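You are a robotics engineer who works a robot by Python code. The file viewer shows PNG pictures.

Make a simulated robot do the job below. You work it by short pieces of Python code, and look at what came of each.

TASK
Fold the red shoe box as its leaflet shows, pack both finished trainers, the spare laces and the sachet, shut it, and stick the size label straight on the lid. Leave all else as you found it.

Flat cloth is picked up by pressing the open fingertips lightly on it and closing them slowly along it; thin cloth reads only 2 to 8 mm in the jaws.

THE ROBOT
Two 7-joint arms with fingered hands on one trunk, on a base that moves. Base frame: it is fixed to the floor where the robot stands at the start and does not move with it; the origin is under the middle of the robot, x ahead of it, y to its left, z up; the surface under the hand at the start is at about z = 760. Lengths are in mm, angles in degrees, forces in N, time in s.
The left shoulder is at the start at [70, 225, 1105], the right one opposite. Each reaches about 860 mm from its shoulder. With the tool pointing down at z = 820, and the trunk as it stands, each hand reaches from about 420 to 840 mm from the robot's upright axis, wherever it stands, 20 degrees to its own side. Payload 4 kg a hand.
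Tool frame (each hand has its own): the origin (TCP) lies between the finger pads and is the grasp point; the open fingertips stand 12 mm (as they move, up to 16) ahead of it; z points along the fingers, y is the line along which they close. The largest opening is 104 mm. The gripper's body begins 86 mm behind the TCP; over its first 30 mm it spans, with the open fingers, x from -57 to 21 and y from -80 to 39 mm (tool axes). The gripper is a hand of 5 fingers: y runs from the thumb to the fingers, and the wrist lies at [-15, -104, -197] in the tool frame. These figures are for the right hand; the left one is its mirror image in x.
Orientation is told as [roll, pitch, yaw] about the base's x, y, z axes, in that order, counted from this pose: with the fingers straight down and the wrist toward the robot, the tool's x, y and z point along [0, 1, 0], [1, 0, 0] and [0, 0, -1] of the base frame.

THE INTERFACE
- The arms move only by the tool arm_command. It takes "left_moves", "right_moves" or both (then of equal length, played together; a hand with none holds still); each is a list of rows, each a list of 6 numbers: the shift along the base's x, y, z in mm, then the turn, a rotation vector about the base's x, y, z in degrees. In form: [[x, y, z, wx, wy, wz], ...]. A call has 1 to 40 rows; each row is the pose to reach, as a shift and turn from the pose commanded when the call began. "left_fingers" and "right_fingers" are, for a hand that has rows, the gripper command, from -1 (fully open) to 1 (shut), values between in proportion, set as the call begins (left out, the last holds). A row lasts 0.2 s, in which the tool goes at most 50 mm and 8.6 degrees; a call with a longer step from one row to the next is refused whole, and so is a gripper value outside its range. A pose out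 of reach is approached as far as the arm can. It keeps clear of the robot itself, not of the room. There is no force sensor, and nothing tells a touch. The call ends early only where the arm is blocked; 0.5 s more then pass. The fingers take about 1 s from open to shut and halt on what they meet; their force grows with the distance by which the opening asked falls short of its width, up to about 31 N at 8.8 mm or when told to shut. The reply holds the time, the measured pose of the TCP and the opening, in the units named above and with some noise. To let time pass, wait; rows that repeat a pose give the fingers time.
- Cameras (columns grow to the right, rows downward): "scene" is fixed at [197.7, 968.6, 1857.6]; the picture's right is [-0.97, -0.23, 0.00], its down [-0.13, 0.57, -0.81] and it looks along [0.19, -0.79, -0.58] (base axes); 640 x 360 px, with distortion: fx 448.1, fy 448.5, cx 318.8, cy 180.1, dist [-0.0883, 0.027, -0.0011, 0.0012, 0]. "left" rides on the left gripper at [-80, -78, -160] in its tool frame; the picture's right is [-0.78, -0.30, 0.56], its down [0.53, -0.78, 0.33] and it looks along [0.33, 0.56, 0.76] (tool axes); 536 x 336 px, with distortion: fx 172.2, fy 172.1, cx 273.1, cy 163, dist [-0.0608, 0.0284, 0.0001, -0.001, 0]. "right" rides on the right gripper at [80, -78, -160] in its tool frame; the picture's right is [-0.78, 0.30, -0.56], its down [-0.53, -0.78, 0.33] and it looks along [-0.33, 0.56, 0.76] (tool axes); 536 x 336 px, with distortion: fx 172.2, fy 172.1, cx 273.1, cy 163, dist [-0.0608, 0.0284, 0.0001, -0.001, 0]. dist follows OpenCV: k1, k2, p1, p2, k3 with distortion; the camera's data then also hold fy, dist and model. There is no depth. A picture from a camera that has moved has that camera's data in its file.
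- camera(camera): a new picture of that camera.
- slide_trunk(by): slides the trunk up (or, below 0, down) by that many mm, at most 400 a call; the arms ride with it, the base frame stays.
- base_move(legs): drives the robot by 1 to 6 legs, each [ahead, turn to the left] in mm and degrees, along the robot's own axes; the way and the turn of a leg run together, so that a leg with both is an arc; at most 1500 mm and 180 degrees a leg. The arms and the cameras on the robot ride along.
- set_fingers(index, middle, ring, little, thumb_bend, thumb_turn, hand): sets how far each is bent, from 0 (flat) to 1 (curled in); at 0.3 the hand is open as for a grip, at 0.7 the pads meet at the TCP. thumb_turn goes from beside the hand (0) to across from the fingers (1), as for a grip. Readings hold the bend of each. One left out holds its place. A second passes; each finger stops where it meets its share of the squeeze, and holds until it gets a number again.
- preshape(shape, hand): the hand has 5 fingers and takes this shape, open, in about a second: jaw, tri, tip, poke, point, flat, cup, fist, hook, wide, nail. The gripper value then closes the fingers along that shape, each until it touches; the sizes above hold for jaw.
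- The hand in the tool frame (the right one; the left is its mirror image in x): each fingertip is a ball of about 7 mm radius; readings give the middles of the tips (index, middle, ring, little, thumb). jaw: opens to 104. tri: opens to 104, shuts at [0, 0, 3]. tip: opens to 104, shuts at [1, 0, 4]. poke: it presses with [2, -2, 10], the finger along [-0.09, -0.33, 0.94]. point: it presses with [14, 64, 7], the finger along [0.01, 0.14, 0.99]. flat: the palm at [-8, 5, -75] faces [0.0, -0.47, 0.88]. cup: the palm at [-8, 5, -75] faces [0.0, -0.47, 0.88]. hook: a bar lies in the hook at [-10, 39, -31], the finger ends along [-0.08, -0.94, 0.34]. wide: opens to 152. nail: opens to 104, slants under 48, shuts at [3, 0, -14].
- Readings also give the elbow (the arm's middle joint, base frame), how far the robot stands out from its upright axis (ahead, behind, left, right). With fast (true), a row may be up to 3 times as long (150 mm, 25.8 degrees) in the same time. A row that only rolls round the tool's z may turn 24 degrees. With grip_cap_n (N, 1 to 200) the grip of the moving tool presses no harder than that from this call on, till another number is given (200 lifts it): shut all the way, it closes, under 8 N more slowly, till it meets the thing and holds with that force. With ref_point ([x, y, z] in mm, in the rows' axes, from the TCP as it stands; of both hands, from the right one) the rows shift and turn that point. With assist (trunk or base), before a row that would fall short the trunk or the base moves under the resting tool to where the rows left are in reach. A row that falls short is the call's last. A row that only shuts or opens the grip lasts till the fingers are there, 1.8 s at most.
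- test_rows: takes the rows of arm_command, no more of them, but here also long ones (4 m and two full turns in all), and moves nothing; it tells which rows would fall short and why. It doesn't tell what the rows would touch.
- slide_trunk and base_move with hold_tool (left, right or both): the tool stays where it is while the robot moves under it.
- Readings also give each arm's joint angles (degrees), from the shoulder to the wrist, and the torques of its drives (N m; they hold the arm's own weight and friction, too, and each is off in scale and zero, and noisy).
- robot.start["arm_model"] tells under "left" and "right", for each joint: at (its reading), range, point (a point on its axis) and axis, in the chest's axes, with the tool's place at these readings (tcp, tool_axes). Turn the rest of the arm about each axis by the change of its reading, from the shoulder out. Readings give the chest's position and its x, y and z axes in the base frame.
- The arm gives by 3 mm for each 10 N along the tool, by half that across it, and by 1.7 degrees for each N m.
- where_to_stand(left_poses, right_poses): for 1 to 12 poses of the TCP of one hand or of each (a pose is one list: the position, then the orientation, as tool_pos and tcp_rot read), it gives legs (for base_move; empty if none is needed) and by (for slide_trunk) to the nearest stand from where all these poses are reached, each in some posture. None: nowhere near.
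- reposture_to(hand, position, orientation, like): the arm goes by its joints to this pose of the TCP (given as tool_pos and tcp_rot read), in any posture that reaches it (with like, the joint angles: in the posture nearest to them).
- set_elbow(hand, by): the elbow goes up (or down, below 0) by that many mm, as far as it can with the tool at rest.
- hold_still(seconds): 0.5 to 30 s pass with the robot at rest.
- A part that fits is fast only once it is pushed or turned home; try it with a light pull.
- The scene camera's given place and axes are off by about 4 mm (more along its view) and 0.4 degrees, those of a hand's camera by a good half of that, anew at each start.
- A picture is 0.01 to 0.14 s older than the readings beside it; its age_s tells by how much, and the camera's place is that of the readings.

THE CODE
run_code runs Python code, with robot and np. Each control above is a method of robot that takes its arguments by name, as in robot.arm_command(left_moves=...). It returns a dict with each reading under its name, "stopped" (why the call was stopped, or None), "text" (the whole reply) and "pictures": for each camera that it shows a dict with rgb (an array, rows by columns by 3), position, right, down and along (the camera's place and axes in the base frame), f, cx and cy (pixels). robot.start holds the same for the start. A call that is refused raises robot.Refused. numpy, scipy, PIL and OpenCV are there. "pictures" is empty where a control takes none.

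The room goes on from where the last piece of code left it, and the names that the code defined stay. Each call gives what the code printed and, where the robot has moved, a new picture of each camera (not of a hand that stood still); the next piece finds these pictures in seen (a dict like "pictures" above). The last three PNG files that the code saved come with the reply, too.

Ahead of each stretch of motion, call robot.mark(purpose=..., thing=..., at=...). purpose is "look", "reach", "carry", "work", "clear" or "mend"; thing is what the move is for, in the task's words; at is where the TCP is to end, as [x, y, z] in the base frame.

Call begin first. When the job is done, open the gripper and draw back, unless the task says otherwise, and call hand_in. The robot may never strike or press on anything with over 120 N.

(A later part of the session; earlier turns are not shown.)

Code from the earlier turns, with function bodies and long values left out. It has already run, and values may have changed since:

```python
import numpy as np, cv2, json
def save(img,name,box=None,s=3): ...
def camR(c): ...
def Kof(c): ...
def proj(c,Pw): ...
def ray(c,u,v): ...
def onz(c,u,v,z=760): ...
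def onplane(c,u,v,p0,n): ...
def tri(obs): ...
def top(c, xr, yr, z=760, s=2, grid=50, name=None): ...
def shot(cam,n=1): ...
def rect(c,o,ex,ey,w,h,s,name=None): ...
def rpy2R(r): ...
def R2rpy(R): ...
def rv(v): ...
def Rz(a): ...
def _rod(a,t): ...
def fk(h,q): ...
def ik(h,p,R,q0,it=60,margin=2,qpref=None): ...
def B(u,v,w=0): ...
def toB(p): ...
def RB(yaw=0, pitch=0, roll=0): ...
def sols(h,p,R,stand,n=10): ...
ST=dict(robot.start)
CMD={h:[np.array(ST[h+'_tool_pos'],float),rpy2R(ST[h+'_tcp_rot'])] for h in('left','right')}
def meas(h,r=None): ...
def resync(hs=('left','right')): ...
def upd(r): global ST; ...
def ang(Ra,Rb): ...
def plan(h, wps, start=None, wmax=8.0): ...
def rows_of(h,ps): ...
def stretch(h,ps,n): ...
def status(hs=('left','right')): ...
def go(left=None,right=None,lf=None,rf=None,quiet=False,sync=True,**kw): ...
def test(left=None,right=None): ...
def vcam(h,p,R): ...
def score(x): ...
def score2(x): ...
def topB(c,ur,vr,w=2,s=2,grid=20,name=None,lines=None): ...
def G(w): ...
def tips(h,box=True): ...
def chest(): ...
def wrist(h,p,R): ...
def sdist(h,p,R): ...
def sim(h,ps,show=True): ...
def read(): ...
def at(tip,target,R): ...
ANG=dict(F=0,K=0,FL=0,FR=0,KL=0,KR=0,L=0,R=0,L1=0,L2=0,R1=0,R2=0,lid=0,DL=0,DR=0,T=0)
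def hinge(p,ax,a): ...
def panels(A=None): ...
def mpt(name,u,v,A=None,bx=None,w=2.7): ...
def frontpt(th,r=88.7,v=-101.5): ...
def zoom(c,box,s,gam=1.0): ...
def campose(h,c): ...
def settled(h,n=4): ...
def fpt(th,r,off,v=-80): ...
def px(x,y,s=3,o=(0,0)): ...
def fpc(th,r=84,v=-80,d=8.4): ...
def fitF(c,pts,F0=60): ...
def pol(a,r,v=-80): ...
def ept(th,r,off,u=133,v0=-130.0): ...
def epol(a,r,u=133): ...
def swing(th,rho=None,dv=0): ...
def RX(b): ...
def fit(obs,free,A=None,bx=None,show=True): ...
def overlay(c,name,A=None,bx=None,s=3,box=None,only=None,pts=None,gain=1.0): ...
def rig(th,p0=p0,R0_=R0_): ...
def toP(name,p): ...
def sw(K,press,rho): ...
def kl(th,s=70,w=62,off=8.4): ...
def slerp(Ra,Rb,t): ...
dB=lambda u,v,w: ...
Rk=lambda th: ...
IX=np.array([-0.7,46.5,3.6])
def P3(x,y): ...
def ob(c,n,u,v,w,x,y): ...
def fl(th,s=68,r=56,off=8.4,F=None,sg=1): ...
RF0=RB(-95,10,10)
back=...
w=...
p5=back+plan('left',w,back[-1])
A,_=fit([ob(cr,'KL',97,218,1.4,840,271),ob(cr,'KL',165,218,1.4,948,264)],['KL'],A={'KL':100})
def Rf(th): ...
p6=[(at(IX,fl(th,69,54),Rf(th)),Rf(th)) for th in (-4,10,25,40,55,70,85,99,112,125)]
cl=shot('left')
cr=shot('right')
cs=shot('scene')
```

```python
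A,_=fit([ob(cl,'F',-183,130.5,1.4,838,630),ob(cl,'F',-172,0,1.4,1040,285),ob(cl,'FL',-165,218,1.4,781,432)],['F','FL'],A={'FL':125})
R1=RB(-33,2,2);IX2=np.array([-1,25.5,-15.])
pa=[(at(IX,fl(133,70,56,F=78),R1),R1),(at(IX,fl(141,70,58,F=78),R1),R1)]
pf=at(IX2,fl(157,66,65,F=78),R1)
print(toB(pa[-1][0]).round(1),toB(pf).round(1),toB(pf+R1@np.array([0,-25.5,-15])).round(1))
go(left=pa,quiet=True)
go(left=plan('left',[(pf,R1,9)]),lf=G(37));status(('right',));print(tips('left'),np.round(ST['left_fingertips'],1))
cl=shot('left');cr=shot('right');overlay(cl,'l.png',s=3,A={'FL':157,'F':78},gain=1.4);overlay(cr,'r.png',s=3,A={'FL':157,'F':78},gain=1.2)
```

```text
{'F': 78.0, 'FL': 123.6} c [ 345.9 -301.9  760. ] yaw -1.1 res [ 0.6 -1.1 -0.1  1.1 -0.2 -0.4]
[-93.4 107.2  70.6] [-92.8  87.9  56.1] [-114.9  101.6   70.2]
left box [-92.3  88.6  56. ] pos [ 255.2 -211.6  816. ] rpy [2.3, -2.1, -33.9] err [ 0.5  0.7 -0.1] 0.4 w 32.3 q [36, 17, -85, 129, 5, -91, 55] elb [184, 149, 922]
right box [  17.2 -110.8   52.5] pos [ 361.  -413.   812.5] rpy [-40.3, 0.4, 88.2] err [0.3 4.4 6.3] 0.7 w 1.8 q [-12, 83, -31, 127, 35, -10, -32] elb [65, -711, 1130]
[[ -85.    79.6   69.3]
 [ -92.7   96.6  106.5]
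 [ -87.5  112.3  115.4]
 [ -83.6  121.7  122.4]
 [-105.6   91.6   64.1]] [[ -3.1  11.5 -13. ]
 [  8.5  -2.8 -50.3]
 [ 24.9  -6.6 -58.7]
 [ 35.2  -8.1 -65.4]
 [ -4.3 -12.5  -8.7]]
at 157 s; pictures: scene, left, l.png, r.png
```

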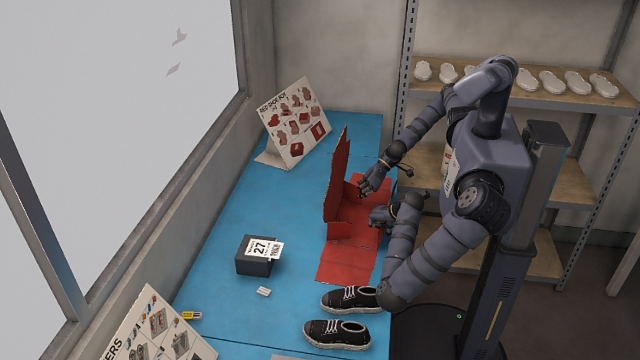

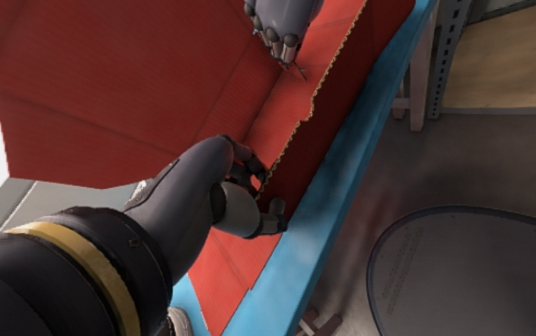

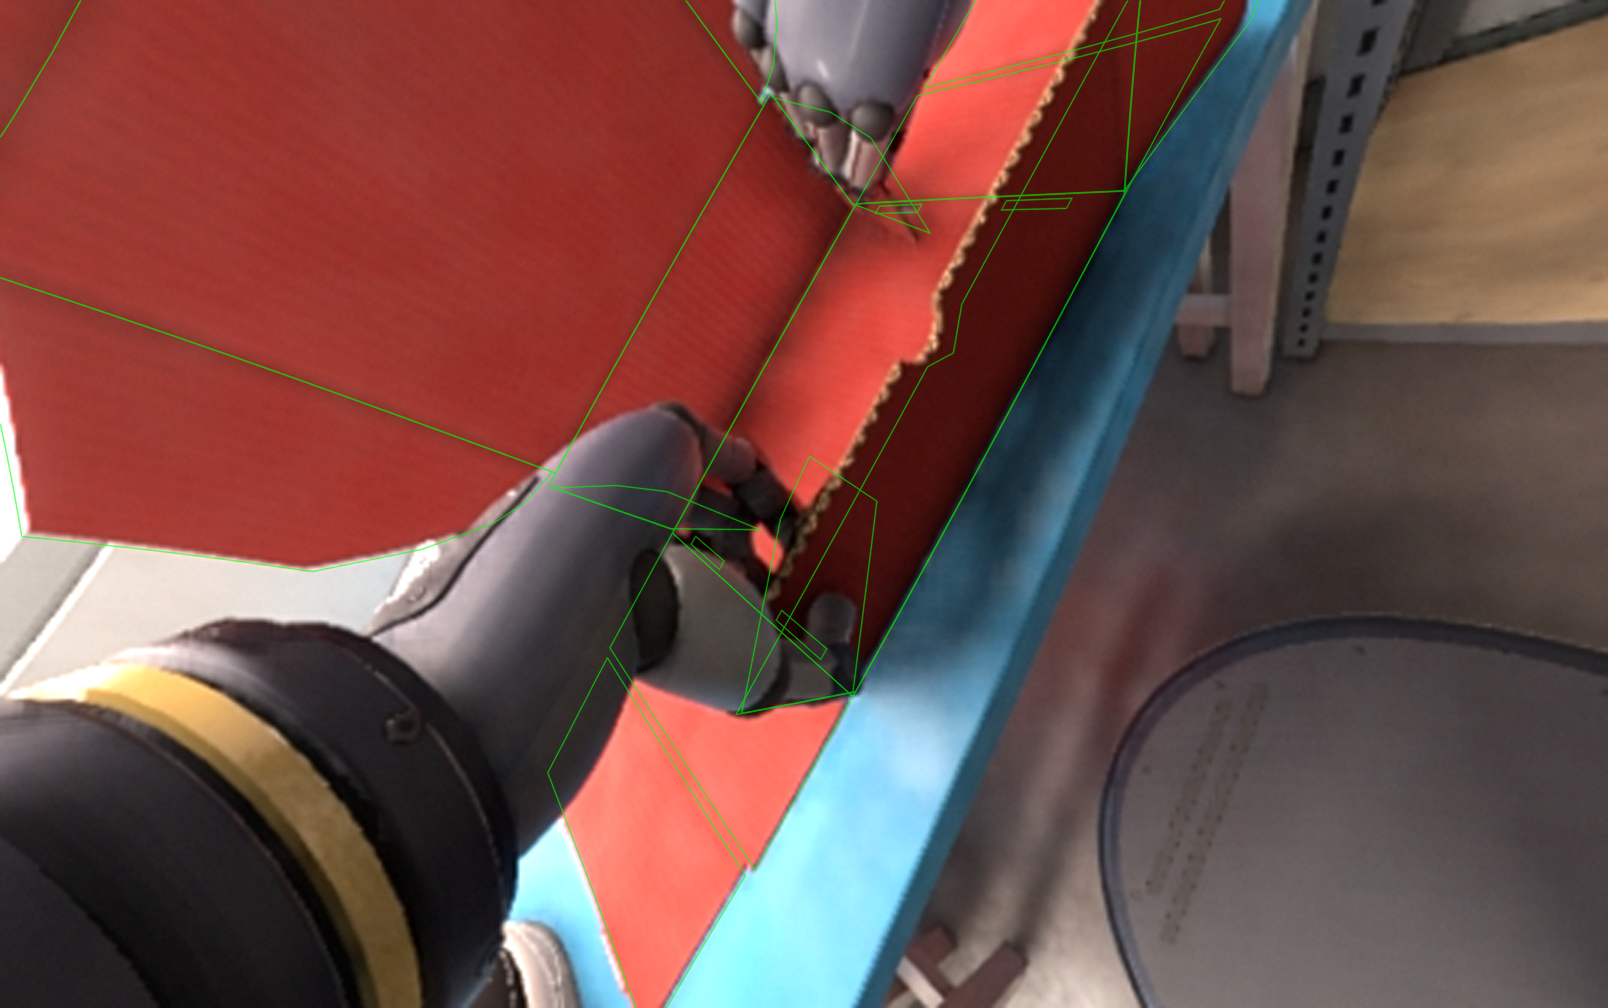

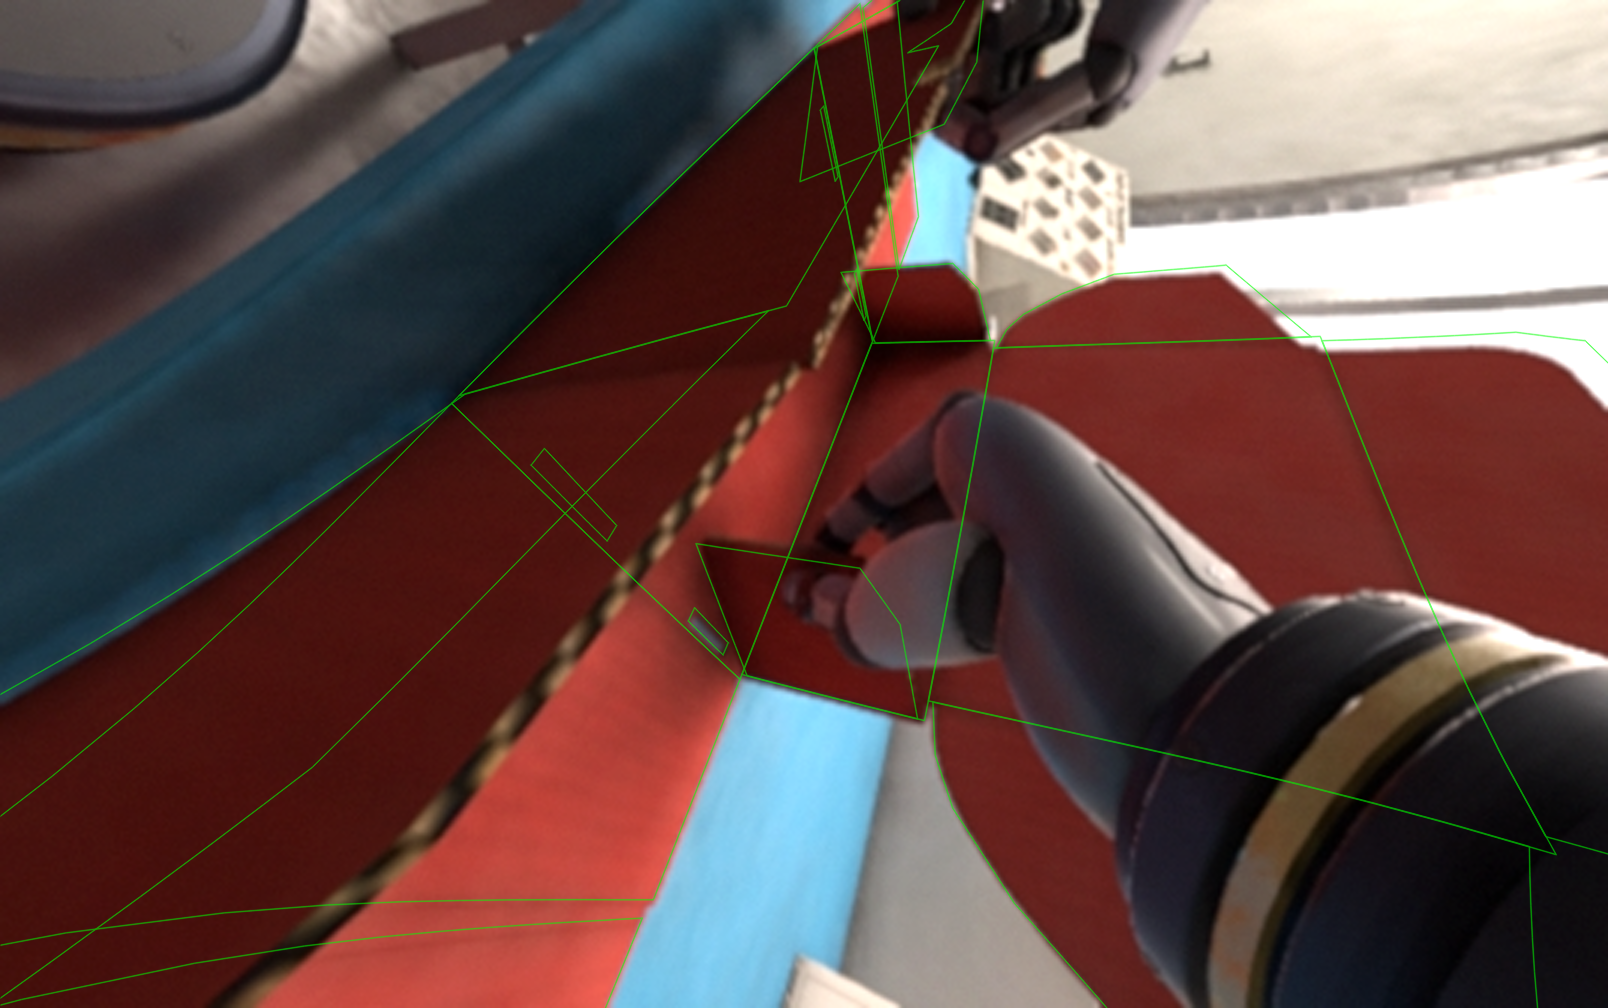

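```python
pr,Rr=CMD['right']
R2=RB(-42,3,3);R3=RB(-55,4,3)
pb=[(pf+dB(1,3,8),R1),pa[1],(at(IX,fl(120,70,56,F=77),R1),R1),(at(IX,fl(100,70,58,F=77),R2),R2),(at(IX,fl(78,70,66,F=76),R3),R3)]
robot.mark(purpose='clear',thing='red shoe box: front left ear',at=pb[-1][0].round().tolist())
go(left=pb,right=[(pr+dB(1.5,0,3),Rr),(pr+dB(3,0,6.5),Rr)],lf=G(80),sync=False);print(tips('left'))
cl=shot('left');cr=shot('right');cs=shot('scene');A={'FL':95,'F':76,'KL':95,'K':89}
overlay(cl,'l.png',s=3,A=A,gain=1.4);overlay(cr,'r.png',s=3,A=A,gain=1.2);overlay(cs,'s.png',s=6,box=(290,150,440,320),A=A)
```

```text
Traceback (most recent call last):
  File "code70", line 6, in <module>
    go(left=pb,right=[(pr+dB(1.5,0,3),Rr),(pr+dB(3,0,6.5),Rr)],lf=G(80),sync=False);print(tips('left'))
    ~~^^^^^^^^^^^^^^^^^^^^^^^^^^^^^^^^^^^^^^^^^^^^^^^^^^^^^^^^^^^^^^^^^^^^^^^^^^^^^
  File "code6", line 45, in go
    r=upd(robot.arm_command(**a));LAST.update(r.get('pictures') or {})
          ~~~~~~~~~~~~~~~~~^^^^^
Refused: row 4 steps farther than a row can; nothing moved
at 157 s; pictures: scene
```

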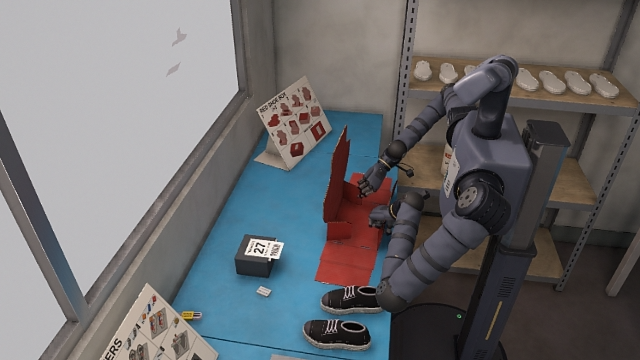

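```python
pb2=plan('left',[(p,R,45) for p,R in pb])
go(left=pb2,right=[(pr+dB(1.5,0,3),Rr),(pr+dB(3,0,6.5),Rr)],lf=G(80),sync=False);print(tips('left'))
cl=shot('left');cr=shot('right');cs=shot('scene');A={'FL':95,'F':76,'KL':95,'K':89}
overlay(cl,'l.png',s=3,A=A,gain=1.4);overlay(cr,'r.png',s=3,A=A,gain=1.2);overlay(cs,'s.png',s=6,box=(290,150,440,320),A=A)
```

```text
left box [-69.2 191.4  79.8] pos [ 280.2 -109.2  839.8] rpy [2.9, -4.0, -55.9] err [ 0.3 -0.3 -2.2] 0.2 w 79.8 q [45, 46, -80, 137, 30, -61, 30] elb [163, 298, 1014]
right box [  21.8 -112.4   55.3] pos [ 365.6 -414.7  815.3] rpy [-40.0, 0.6, 88.2] err [2.  2.8 2.6] 0.5 w 1.8 q [-10, 84, -33, 127, 38, -10, -34] elb [66, -710, 1136]
[[-42.1 152.5  79.1]
 [-67.8 201.  127.2]
 [-57.5 213.  136.3]
 [-50.  220.1 142.9]
 [-96.4 230.6  73.5]]
at 159 s; pictures: scene, right, left, l.png, r.png, s.png
```

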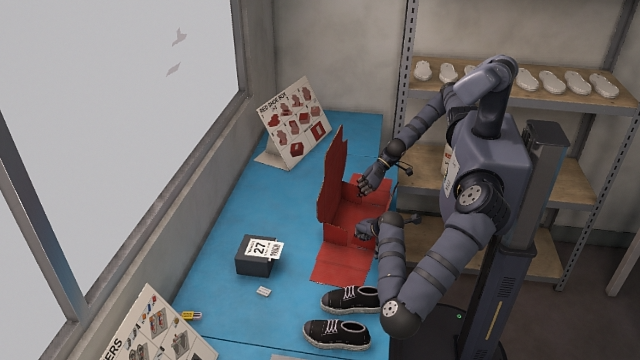

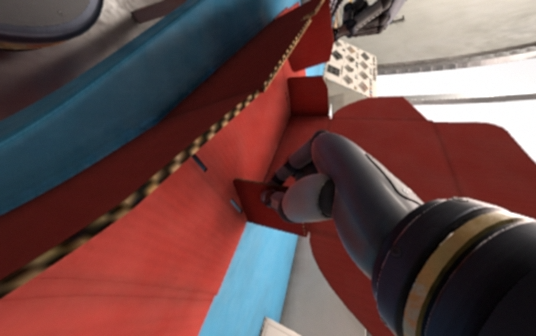

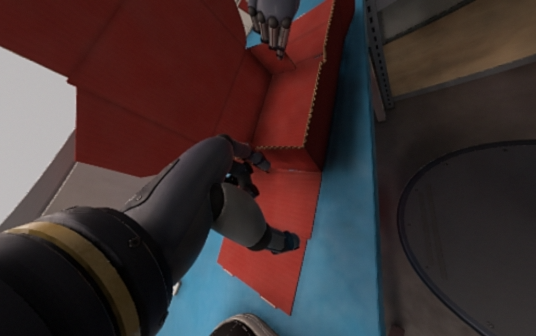

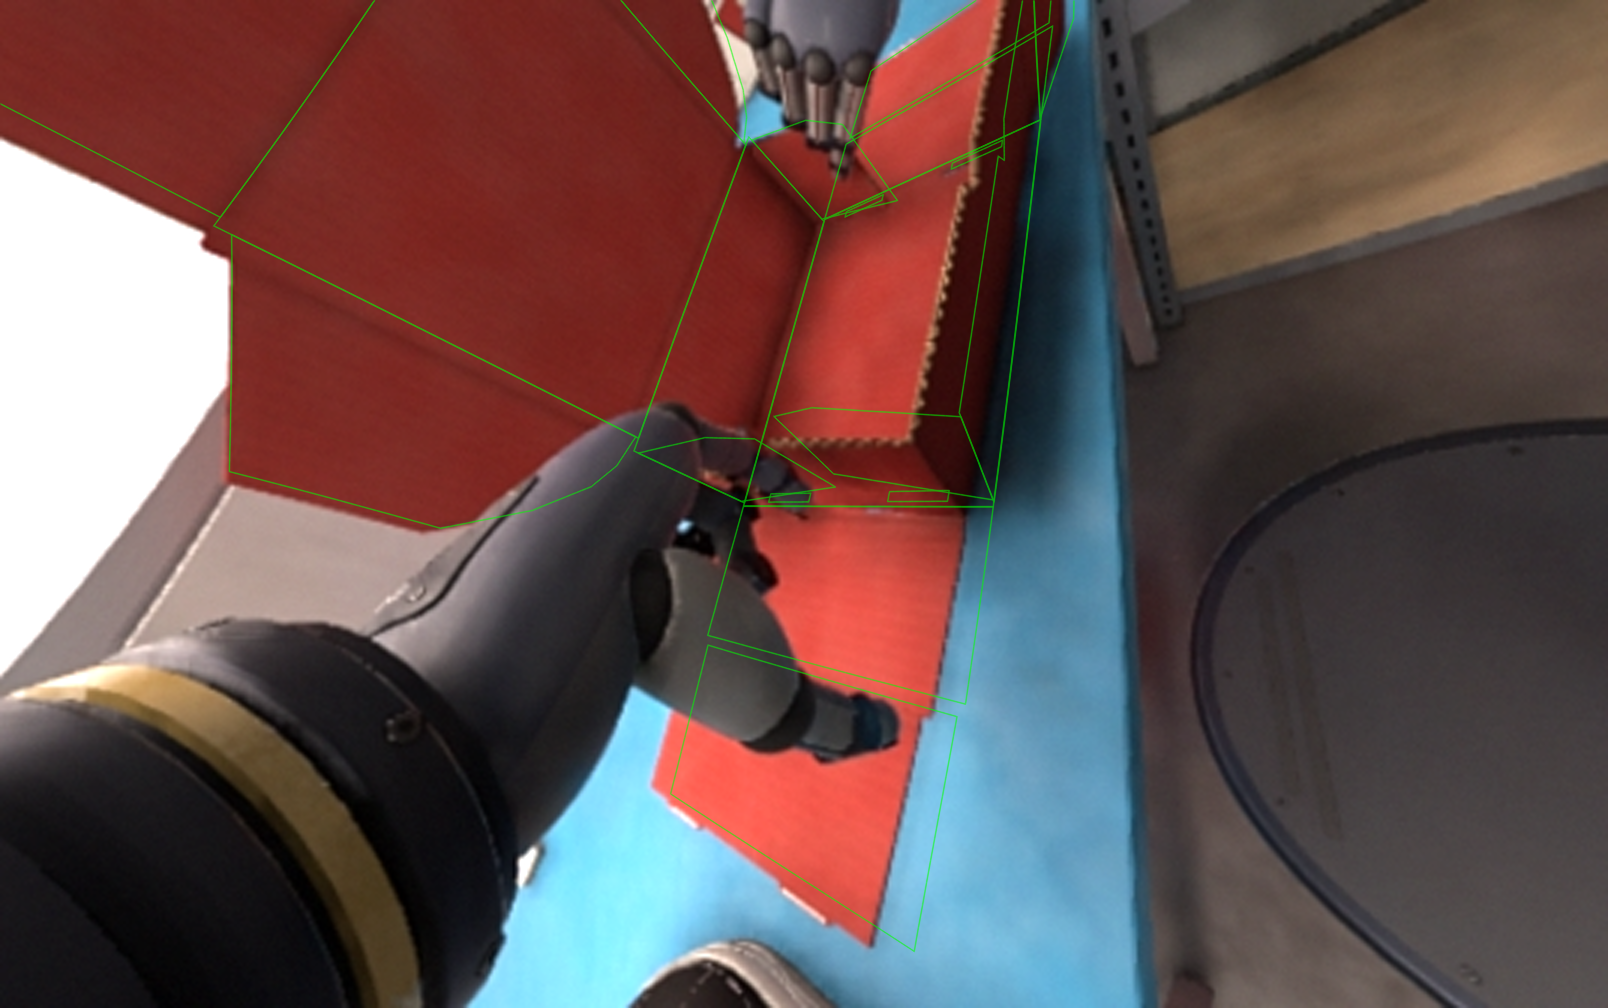

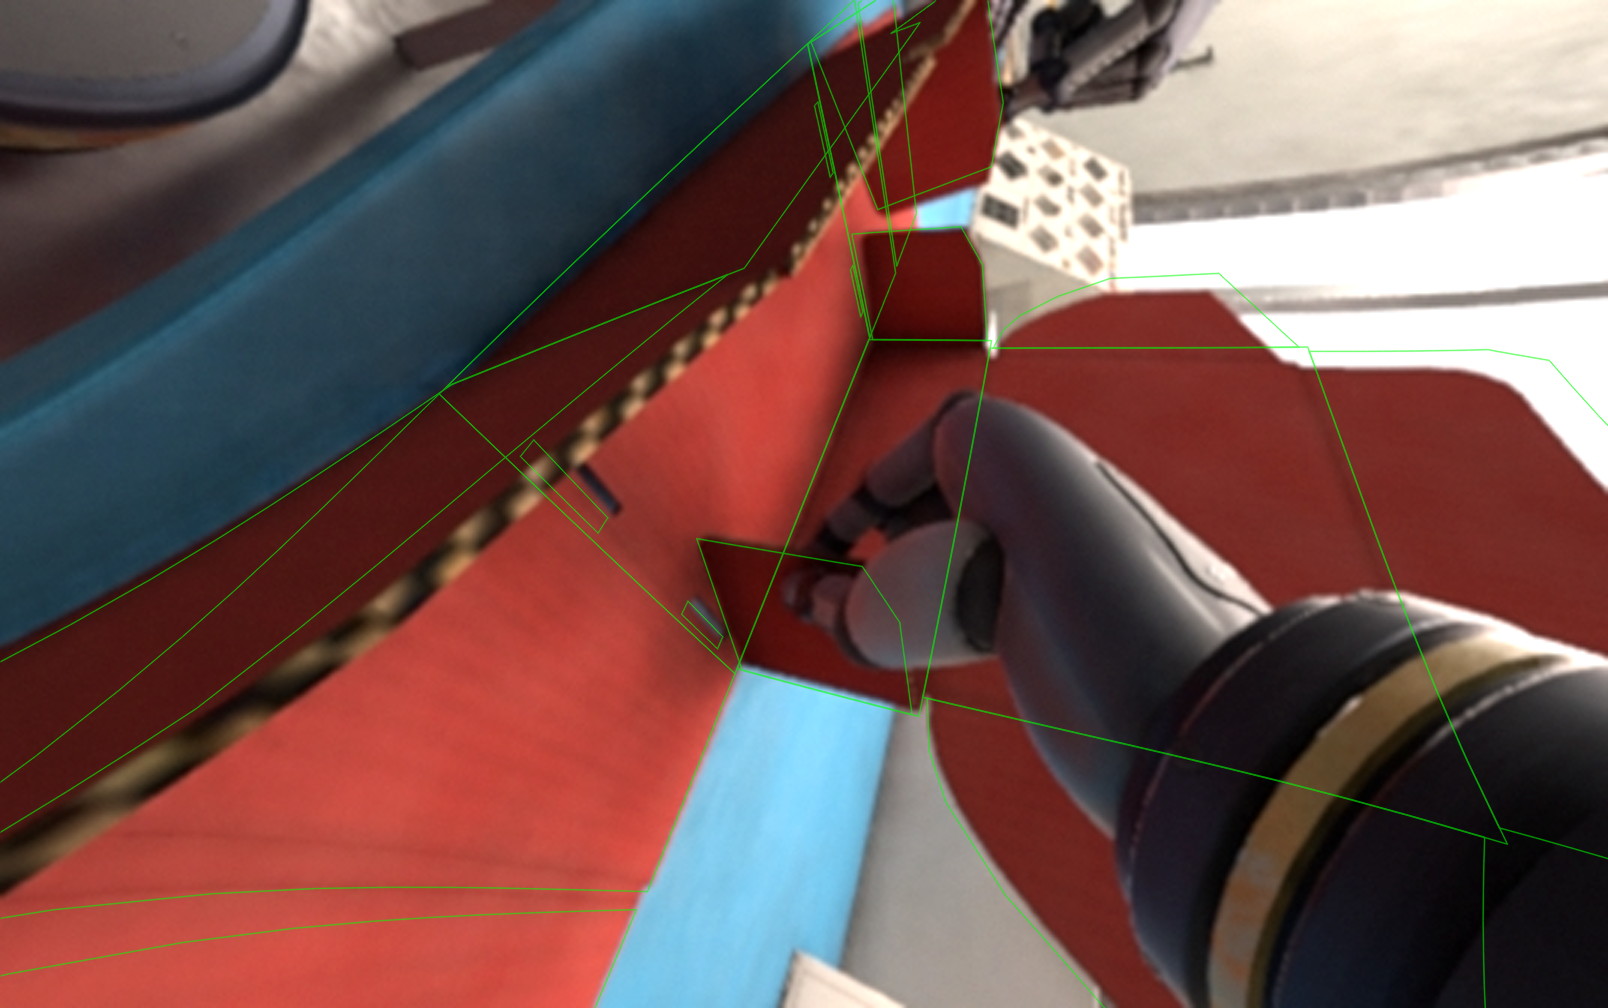

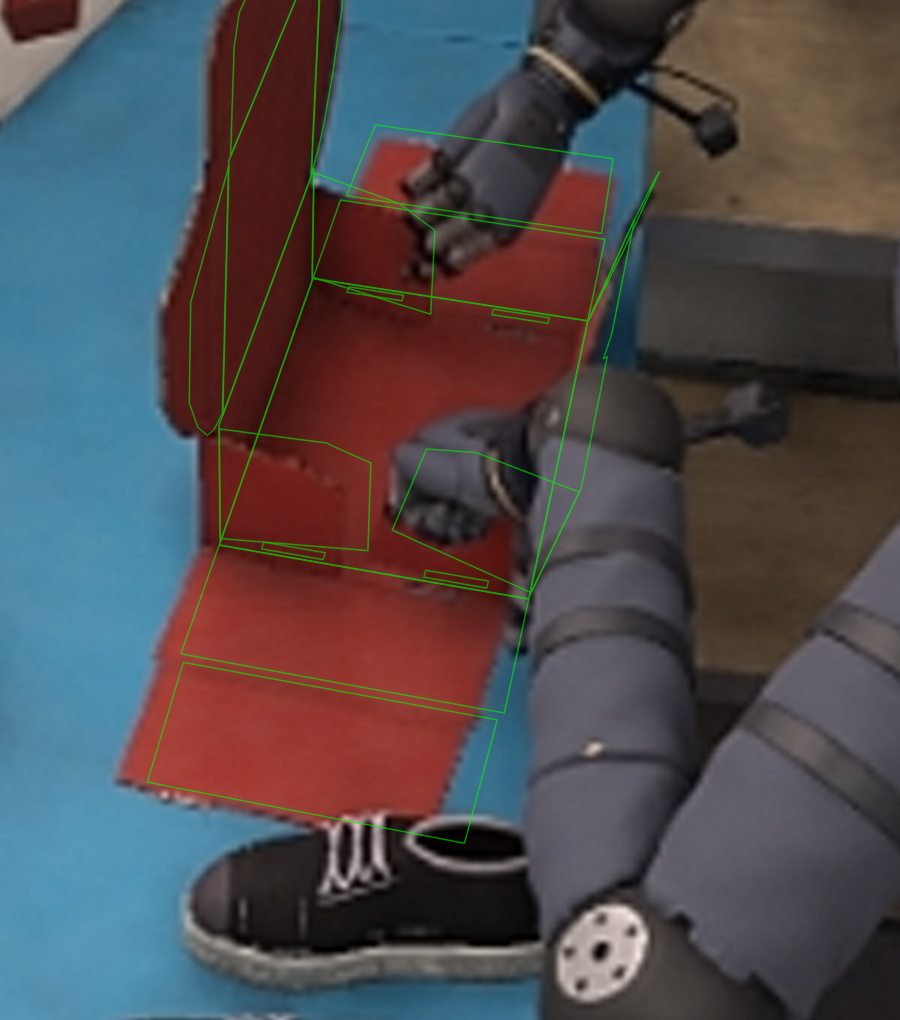

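```python
o=[ob(cl,'L2',-86,322,1.4,872,944),ob(cl,'L2',86,322,1.4,653,786),ob(cl,'L',-92,225,1.4,934,714),ob(cl,'base',-92,133,1.4,966,513),ob(cl,'base',92,-130.5,2,822,220),
 ob(cl,'F',-183,130.5,1.4,912,439),ob(cl,'F',-172,0,1.4,975,180),ob(cl,'FL',-177,192,1.4,775,441),
 ob(cr,'base',-30,-127,1.4,617,512),ob(cr,'base',92,-133,1.4,738,666),ob(cr,'R',92,-225,1.4,652,889),
 ob(cr,'KL',97,218,1.4,862,236),ob(cr,'KL',165,218,1.4,965,228),ob(cr,'FL',-165,218,1.4,992,167),ob(cr,'K',183,130.5,1.4,987,340),ob(cl,'DL',260,204,1.4,425,532),ob(cl,'DL',328,204,1.4,227,482),ob(cr,'KR',97,-218,1.4,701,540)]
A,bx=fit(o,['u','v','yaw','F','FL','KL','K','lid','KR'],A={'FL':95,'KL':90,'K':89})
overlay(cl,'l.png',s=3,A=A,bx=bx,gain=1.4);overlay(cr,'r.png',s=3,A=A,bx=bx,gain=1.2);overlay(cs,'s.png',s=6,box=(290,150,440,320),A=A,bx=bx)
```

```text
{'u': 7.6, 'v': 5.0, 'yaw': -1.8, 'F': 77.5, 'FL': 85.7, 'KL': 84.7, 'K': 90.0, 'lid': -4.8, 'KR': 104.0} c [ 353.6 -297.   760. ] yaw -2.8 res [ 0.7  1.4  0.3  0.4 -0.5 -0.1  0.7  2.7 -0.8  1.4  1.9 -0.6  1.6  0.7
  1.1  2.3  0.4  1.5  0.3  1.7 -0.4 -1.5 -0.4 -0.1 -0.5 -0.3 -0.1  3.9
  1.5  3.2  1.2 -0.5  0.7 -1.2 -0.7 -0.6]
at 159 s; pictures: l.png, r.png, s.png
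```

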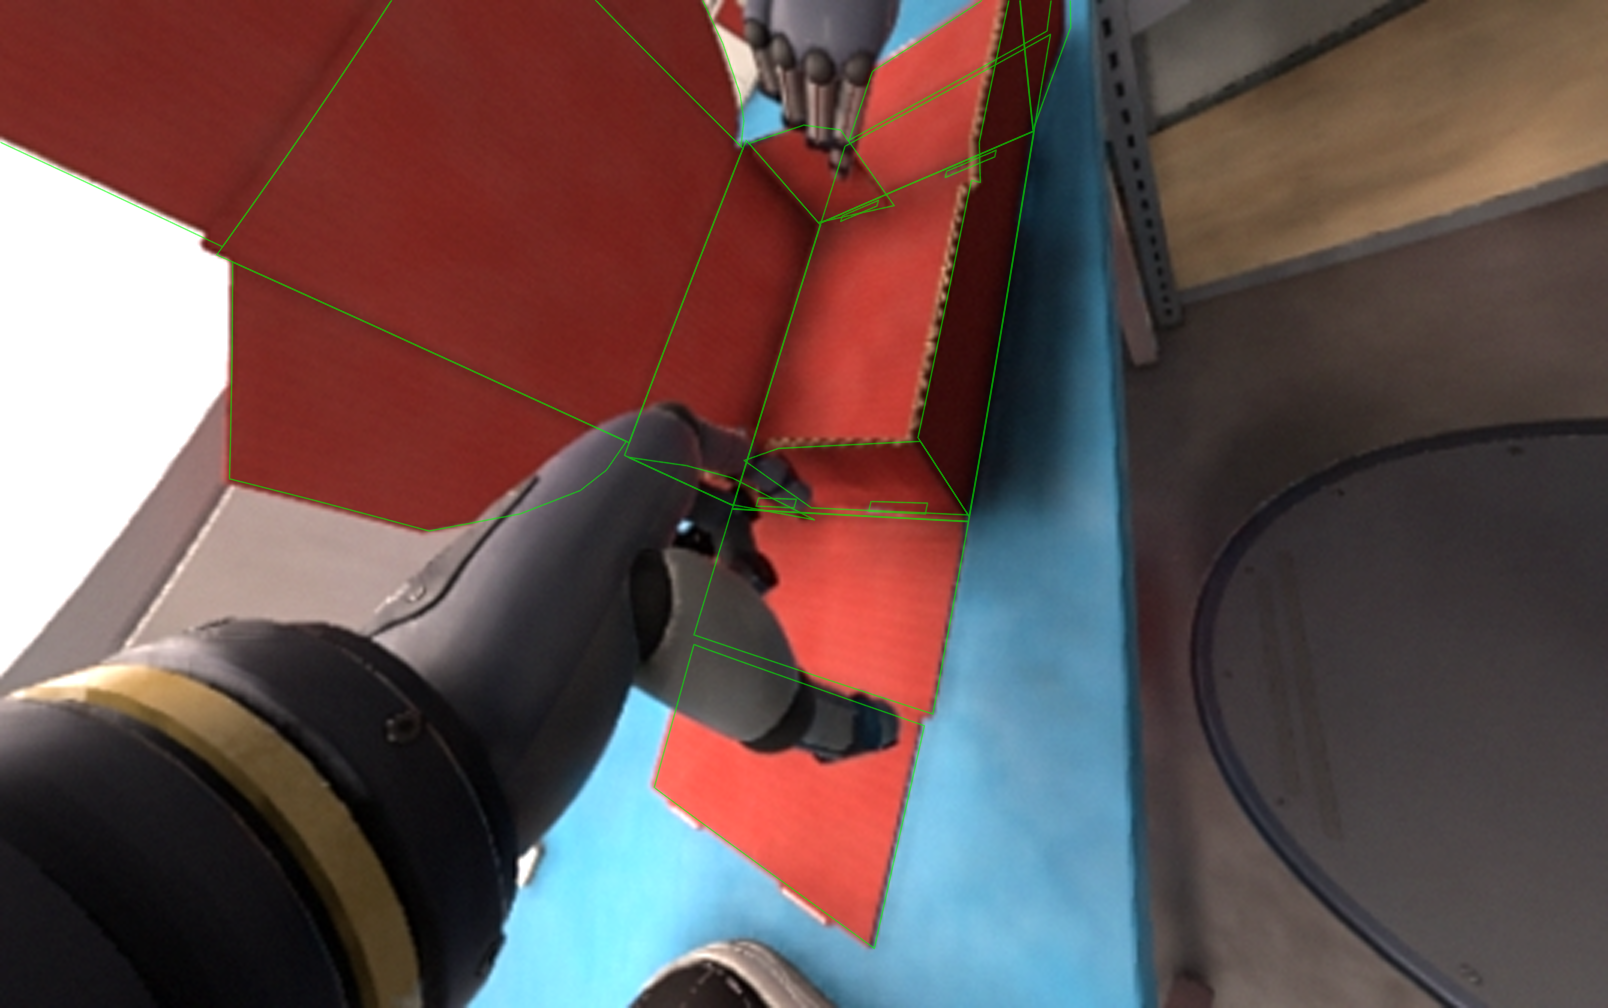

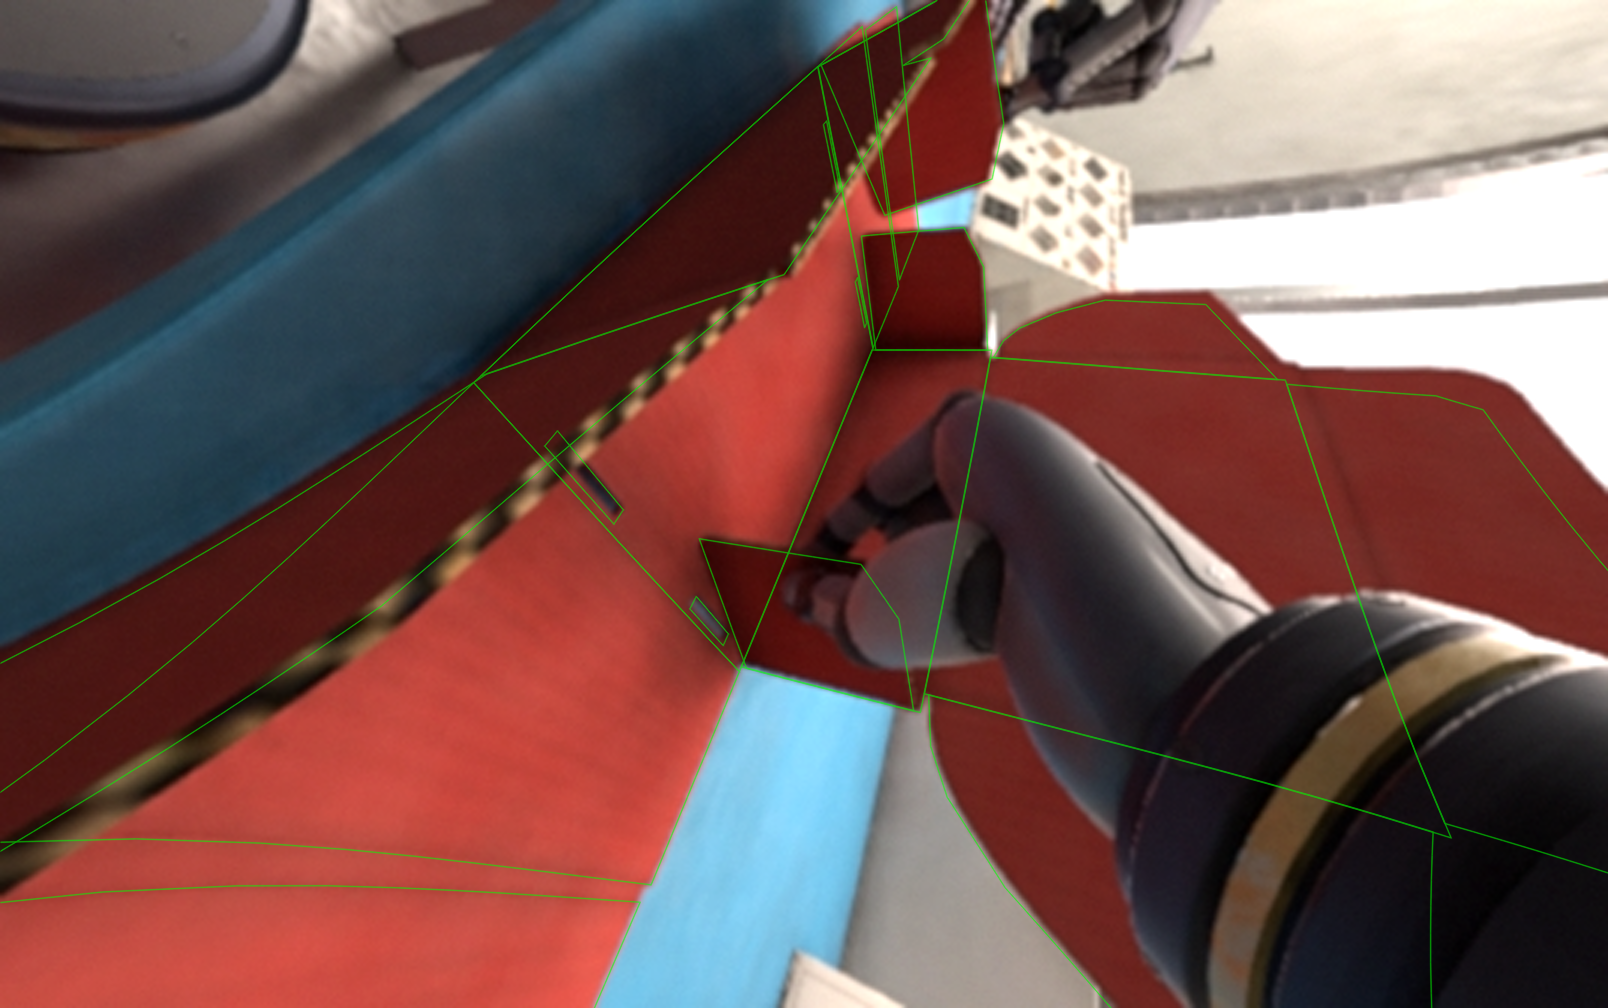

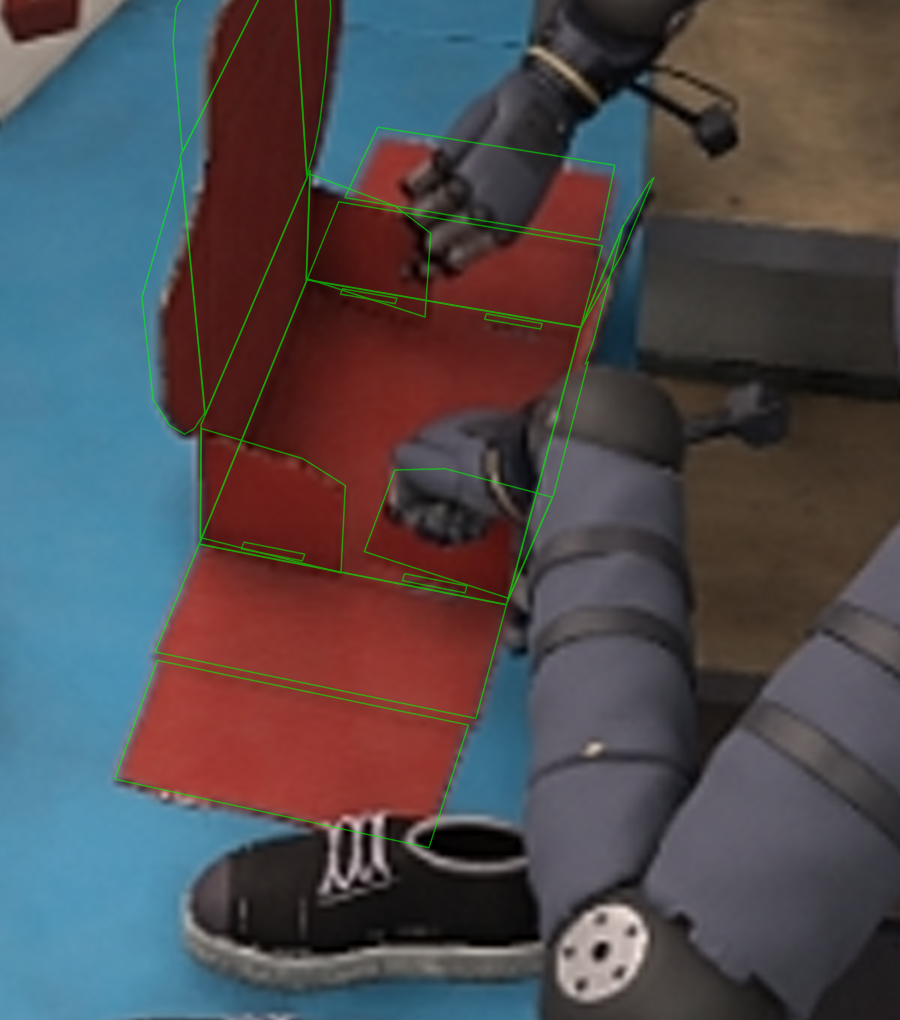

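```python
o2=o+[ob(cr,'DL',260,204,1.4,1110,293),ob(cr,'DL',328,204,1.4,1212,291)]
A,bx=fit(o2,['u','v','w','yaw','rx','ry','F','FL','KL','K','lid','KR'],A={'FL':95,'KL':90,'K':89})
A,bx=fit(o2,['u','v','yaw','F','FL','KL','K','lid','KR'],A={'FL':95,'KL':90,'K':89})
ol=[x for x in o2 if x[0] is cl];orr=[x for x in o2 if x[0] is cr]
Al,bl=fit(ol,['u','v','yaw','F','FL','lid'],A=A);Ar,br=fit(orr,['u','v','yaw','KL','K','lid','KR'],A=A)
save(cl['rgb'],'l.png',(200,100,360,330),5);save(cr['rgb'],'r.png',(240,0,420,140),6)
```

```text
{'u': 5.8, 'v': 4.8, 'w': 2.1, 'yaw': -2.0, 'rx': -0.3, 'ry': 0.5, 'F': 77.5, 'FL': 86.0, 'KL': 86.7, 'K': 90.3, 'lid': -1.1, 'KR': 103.1} c [ 351.7 -297.2  762.1] yaw -3.1 res [ 0.4  1.9  0.6  0.1 -0.6  0.1  0.8  2.4 -0.6  0.3  1.1 -0.9  1.5 -1.1
  0.3  1.8  1.4  0.5  0.7  1.8 -0.2 -0.2 -0.5 -0.1 -0.2 -0.3  0.8  3.5
  1.8  2.9  1.7 -0.2 -0.8 -1.  -0.7 -0.5 -1.1 -0.  -0.4  0.2]
{'u': 7.6, 'v': 5.0, 'yaw': -1.8, 'F': 77.5, 'FL': 85.7, 'KL': 84.6, 'K': 90.0, 'lid': -0.8, 'KR': 104.0} c [ 353.6 -297.   760. ] yaw -2.8 res [ 0.7  1.4  0.3  0.3 -0.5 -0.1  0.7  2.7 -0.8  1.3  1.9 -0.6  1.6  0.6
  1.1  2.3  0.4  1.5  0.3  1.7 -0.5 -1.5 -0.4 -0.1 -0.5 -0.3 -0.1  3.9
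  1.5  3.2  1.9 -0.3 -0.2 -1.4 -0.7 -0.6 -1.2  0.1 -0.4  0.1]
{'u': 8.7, 'v': 4.7, 'yaw': -1.6, 'F': 78.4, 'FL': 88.5, 'lid': -4.8} c [ 354.7 -297.3  760. ] yaw -2.7 res [ 0.4  0.7  0.1  0.2 -0.9 -0.6  0.2  2.4 -1.2  1.5 -0.  -1.  -0.1  0.9
  0.7  0.2  1.2 -0.6  0.7 -1.2]
{'u': 3.7, 'v': 4.7, 'yaw': -1.0, 'KL': 91.3, 'K': 88.2, 'lid': -0.6, 'KR': 103.0} c [ 349.6 -297.3  760. ] yaw -2.1 res [-1.2  0.8 -0.   0.7 -0.5 -2.3 -1.  -0.6  0.2  0.2 -0.2  0.4  1.5  1.9
 -0.4 -0.3 -1.2 -0.8 -0.6  0. ]
at 159 s; pictures: l.png, r.png
```

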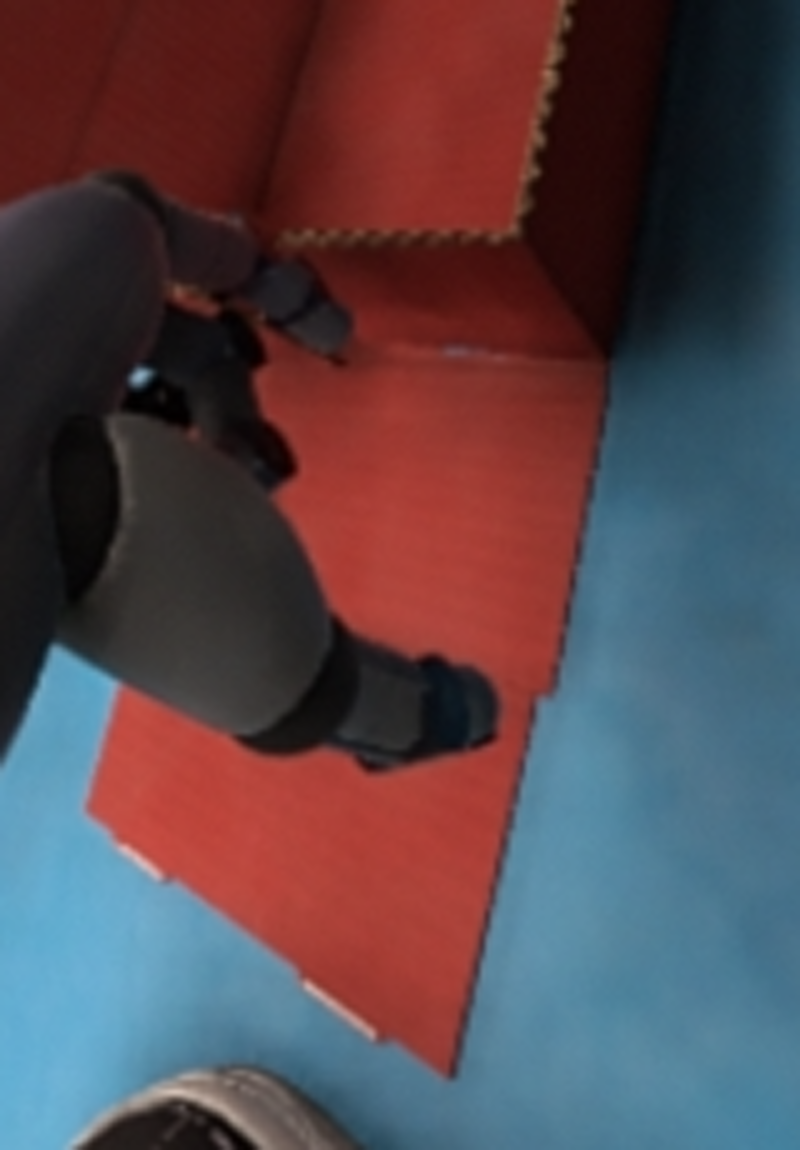

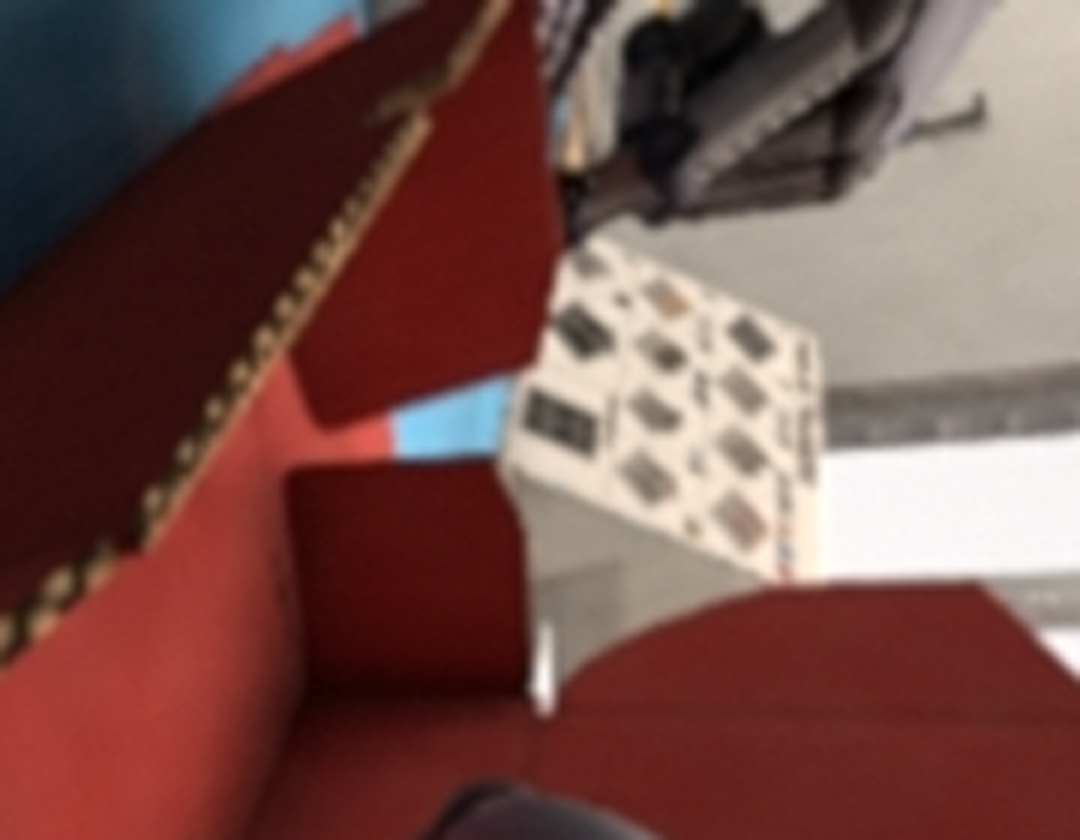

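```python
import linecache
ks=sorted([k for k in linecache.cache if k.startswith('code')],key=lambda k:int(k[4:]) if k[4:].isdigit() else -1)
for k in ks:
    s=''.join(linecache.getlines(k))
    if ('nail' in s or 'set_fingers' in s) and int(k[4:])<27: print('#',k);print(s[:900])
print([k for k in ST.keys()])
print({k:ST[k] for k in ST if 'bend' in k or 'finger' in k})
```

```text
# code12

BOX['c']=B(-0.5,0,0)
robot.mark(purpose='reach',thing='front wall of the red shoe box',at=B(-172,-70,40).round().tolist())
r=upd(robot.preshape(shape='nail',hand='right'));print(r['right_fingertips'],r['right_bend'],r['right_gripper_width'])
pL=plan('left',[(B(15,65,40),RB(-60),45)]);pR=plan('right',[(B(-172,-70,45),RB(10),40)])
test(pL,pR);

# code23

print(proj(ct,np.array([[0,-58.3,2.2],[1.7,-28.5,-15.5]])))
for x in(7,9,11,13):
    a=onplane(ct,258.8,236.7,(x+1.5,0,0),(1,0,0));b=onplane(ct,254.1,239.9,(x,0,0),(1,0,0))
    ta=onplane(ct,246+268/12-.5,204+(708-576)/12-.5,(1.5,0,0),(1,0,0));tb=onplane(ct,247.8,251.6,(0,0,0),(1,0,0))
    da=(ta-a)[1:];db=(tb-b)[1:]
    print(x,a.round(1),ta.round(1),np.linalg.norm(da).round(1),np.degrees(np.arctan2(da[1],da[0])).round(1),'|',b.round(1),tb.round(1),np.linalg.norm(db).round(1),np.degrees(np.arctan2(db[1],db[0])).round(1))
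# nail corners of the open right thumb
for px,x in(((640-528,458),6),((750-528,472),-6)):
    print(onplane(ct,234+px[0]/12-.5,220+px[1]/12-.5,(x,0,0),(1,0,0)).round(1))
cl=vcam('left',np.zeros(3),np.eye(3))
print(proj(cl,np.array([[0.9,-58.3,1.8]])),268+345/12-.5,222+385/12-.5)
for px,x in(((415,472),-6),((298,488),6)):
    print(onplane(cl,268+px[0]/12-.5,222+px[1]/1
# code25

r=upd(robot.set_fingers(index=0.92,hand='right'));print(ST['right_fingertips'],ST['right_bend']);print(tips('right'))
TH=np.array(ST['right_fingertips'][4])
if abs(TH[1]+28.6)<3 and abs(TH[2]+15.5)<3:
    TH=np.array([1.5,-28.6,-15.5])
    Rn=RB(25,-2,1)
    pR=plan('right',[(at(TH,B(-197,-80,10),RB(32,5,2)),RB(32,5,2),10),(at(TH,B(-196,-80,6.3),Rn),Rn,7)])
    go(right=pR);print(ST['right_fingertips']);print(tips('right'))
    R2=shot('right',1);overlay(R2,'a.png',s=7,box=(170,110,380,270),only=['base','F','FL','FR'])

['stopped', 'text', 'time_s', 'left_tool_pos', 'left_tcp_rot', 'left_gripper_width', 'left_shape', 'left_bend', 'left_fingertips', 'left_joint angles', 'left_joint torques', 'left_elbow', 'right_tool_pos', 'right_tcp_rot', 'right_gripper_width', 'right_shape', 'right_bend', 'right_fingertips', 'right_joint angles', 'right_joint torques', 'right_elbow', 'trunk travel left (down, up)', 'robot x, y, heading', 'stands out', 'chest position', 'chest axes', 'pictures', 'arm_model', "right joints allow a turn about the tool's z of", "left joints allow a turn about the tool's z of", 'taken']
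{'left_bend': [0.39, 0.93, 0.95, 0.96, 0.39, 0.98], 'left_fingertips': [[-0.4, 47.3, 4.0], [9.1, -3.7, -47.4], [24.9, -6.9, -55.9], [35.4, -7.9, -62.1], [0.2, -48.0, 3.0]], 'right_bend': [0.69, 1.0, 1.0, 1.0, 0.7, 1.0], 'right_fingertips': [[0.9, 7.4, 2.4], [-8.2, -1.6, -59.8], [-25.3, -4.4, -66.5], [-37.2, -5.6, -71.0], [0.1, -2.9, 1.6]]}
at 159 s; pictures: none, as the robot has not moved
```

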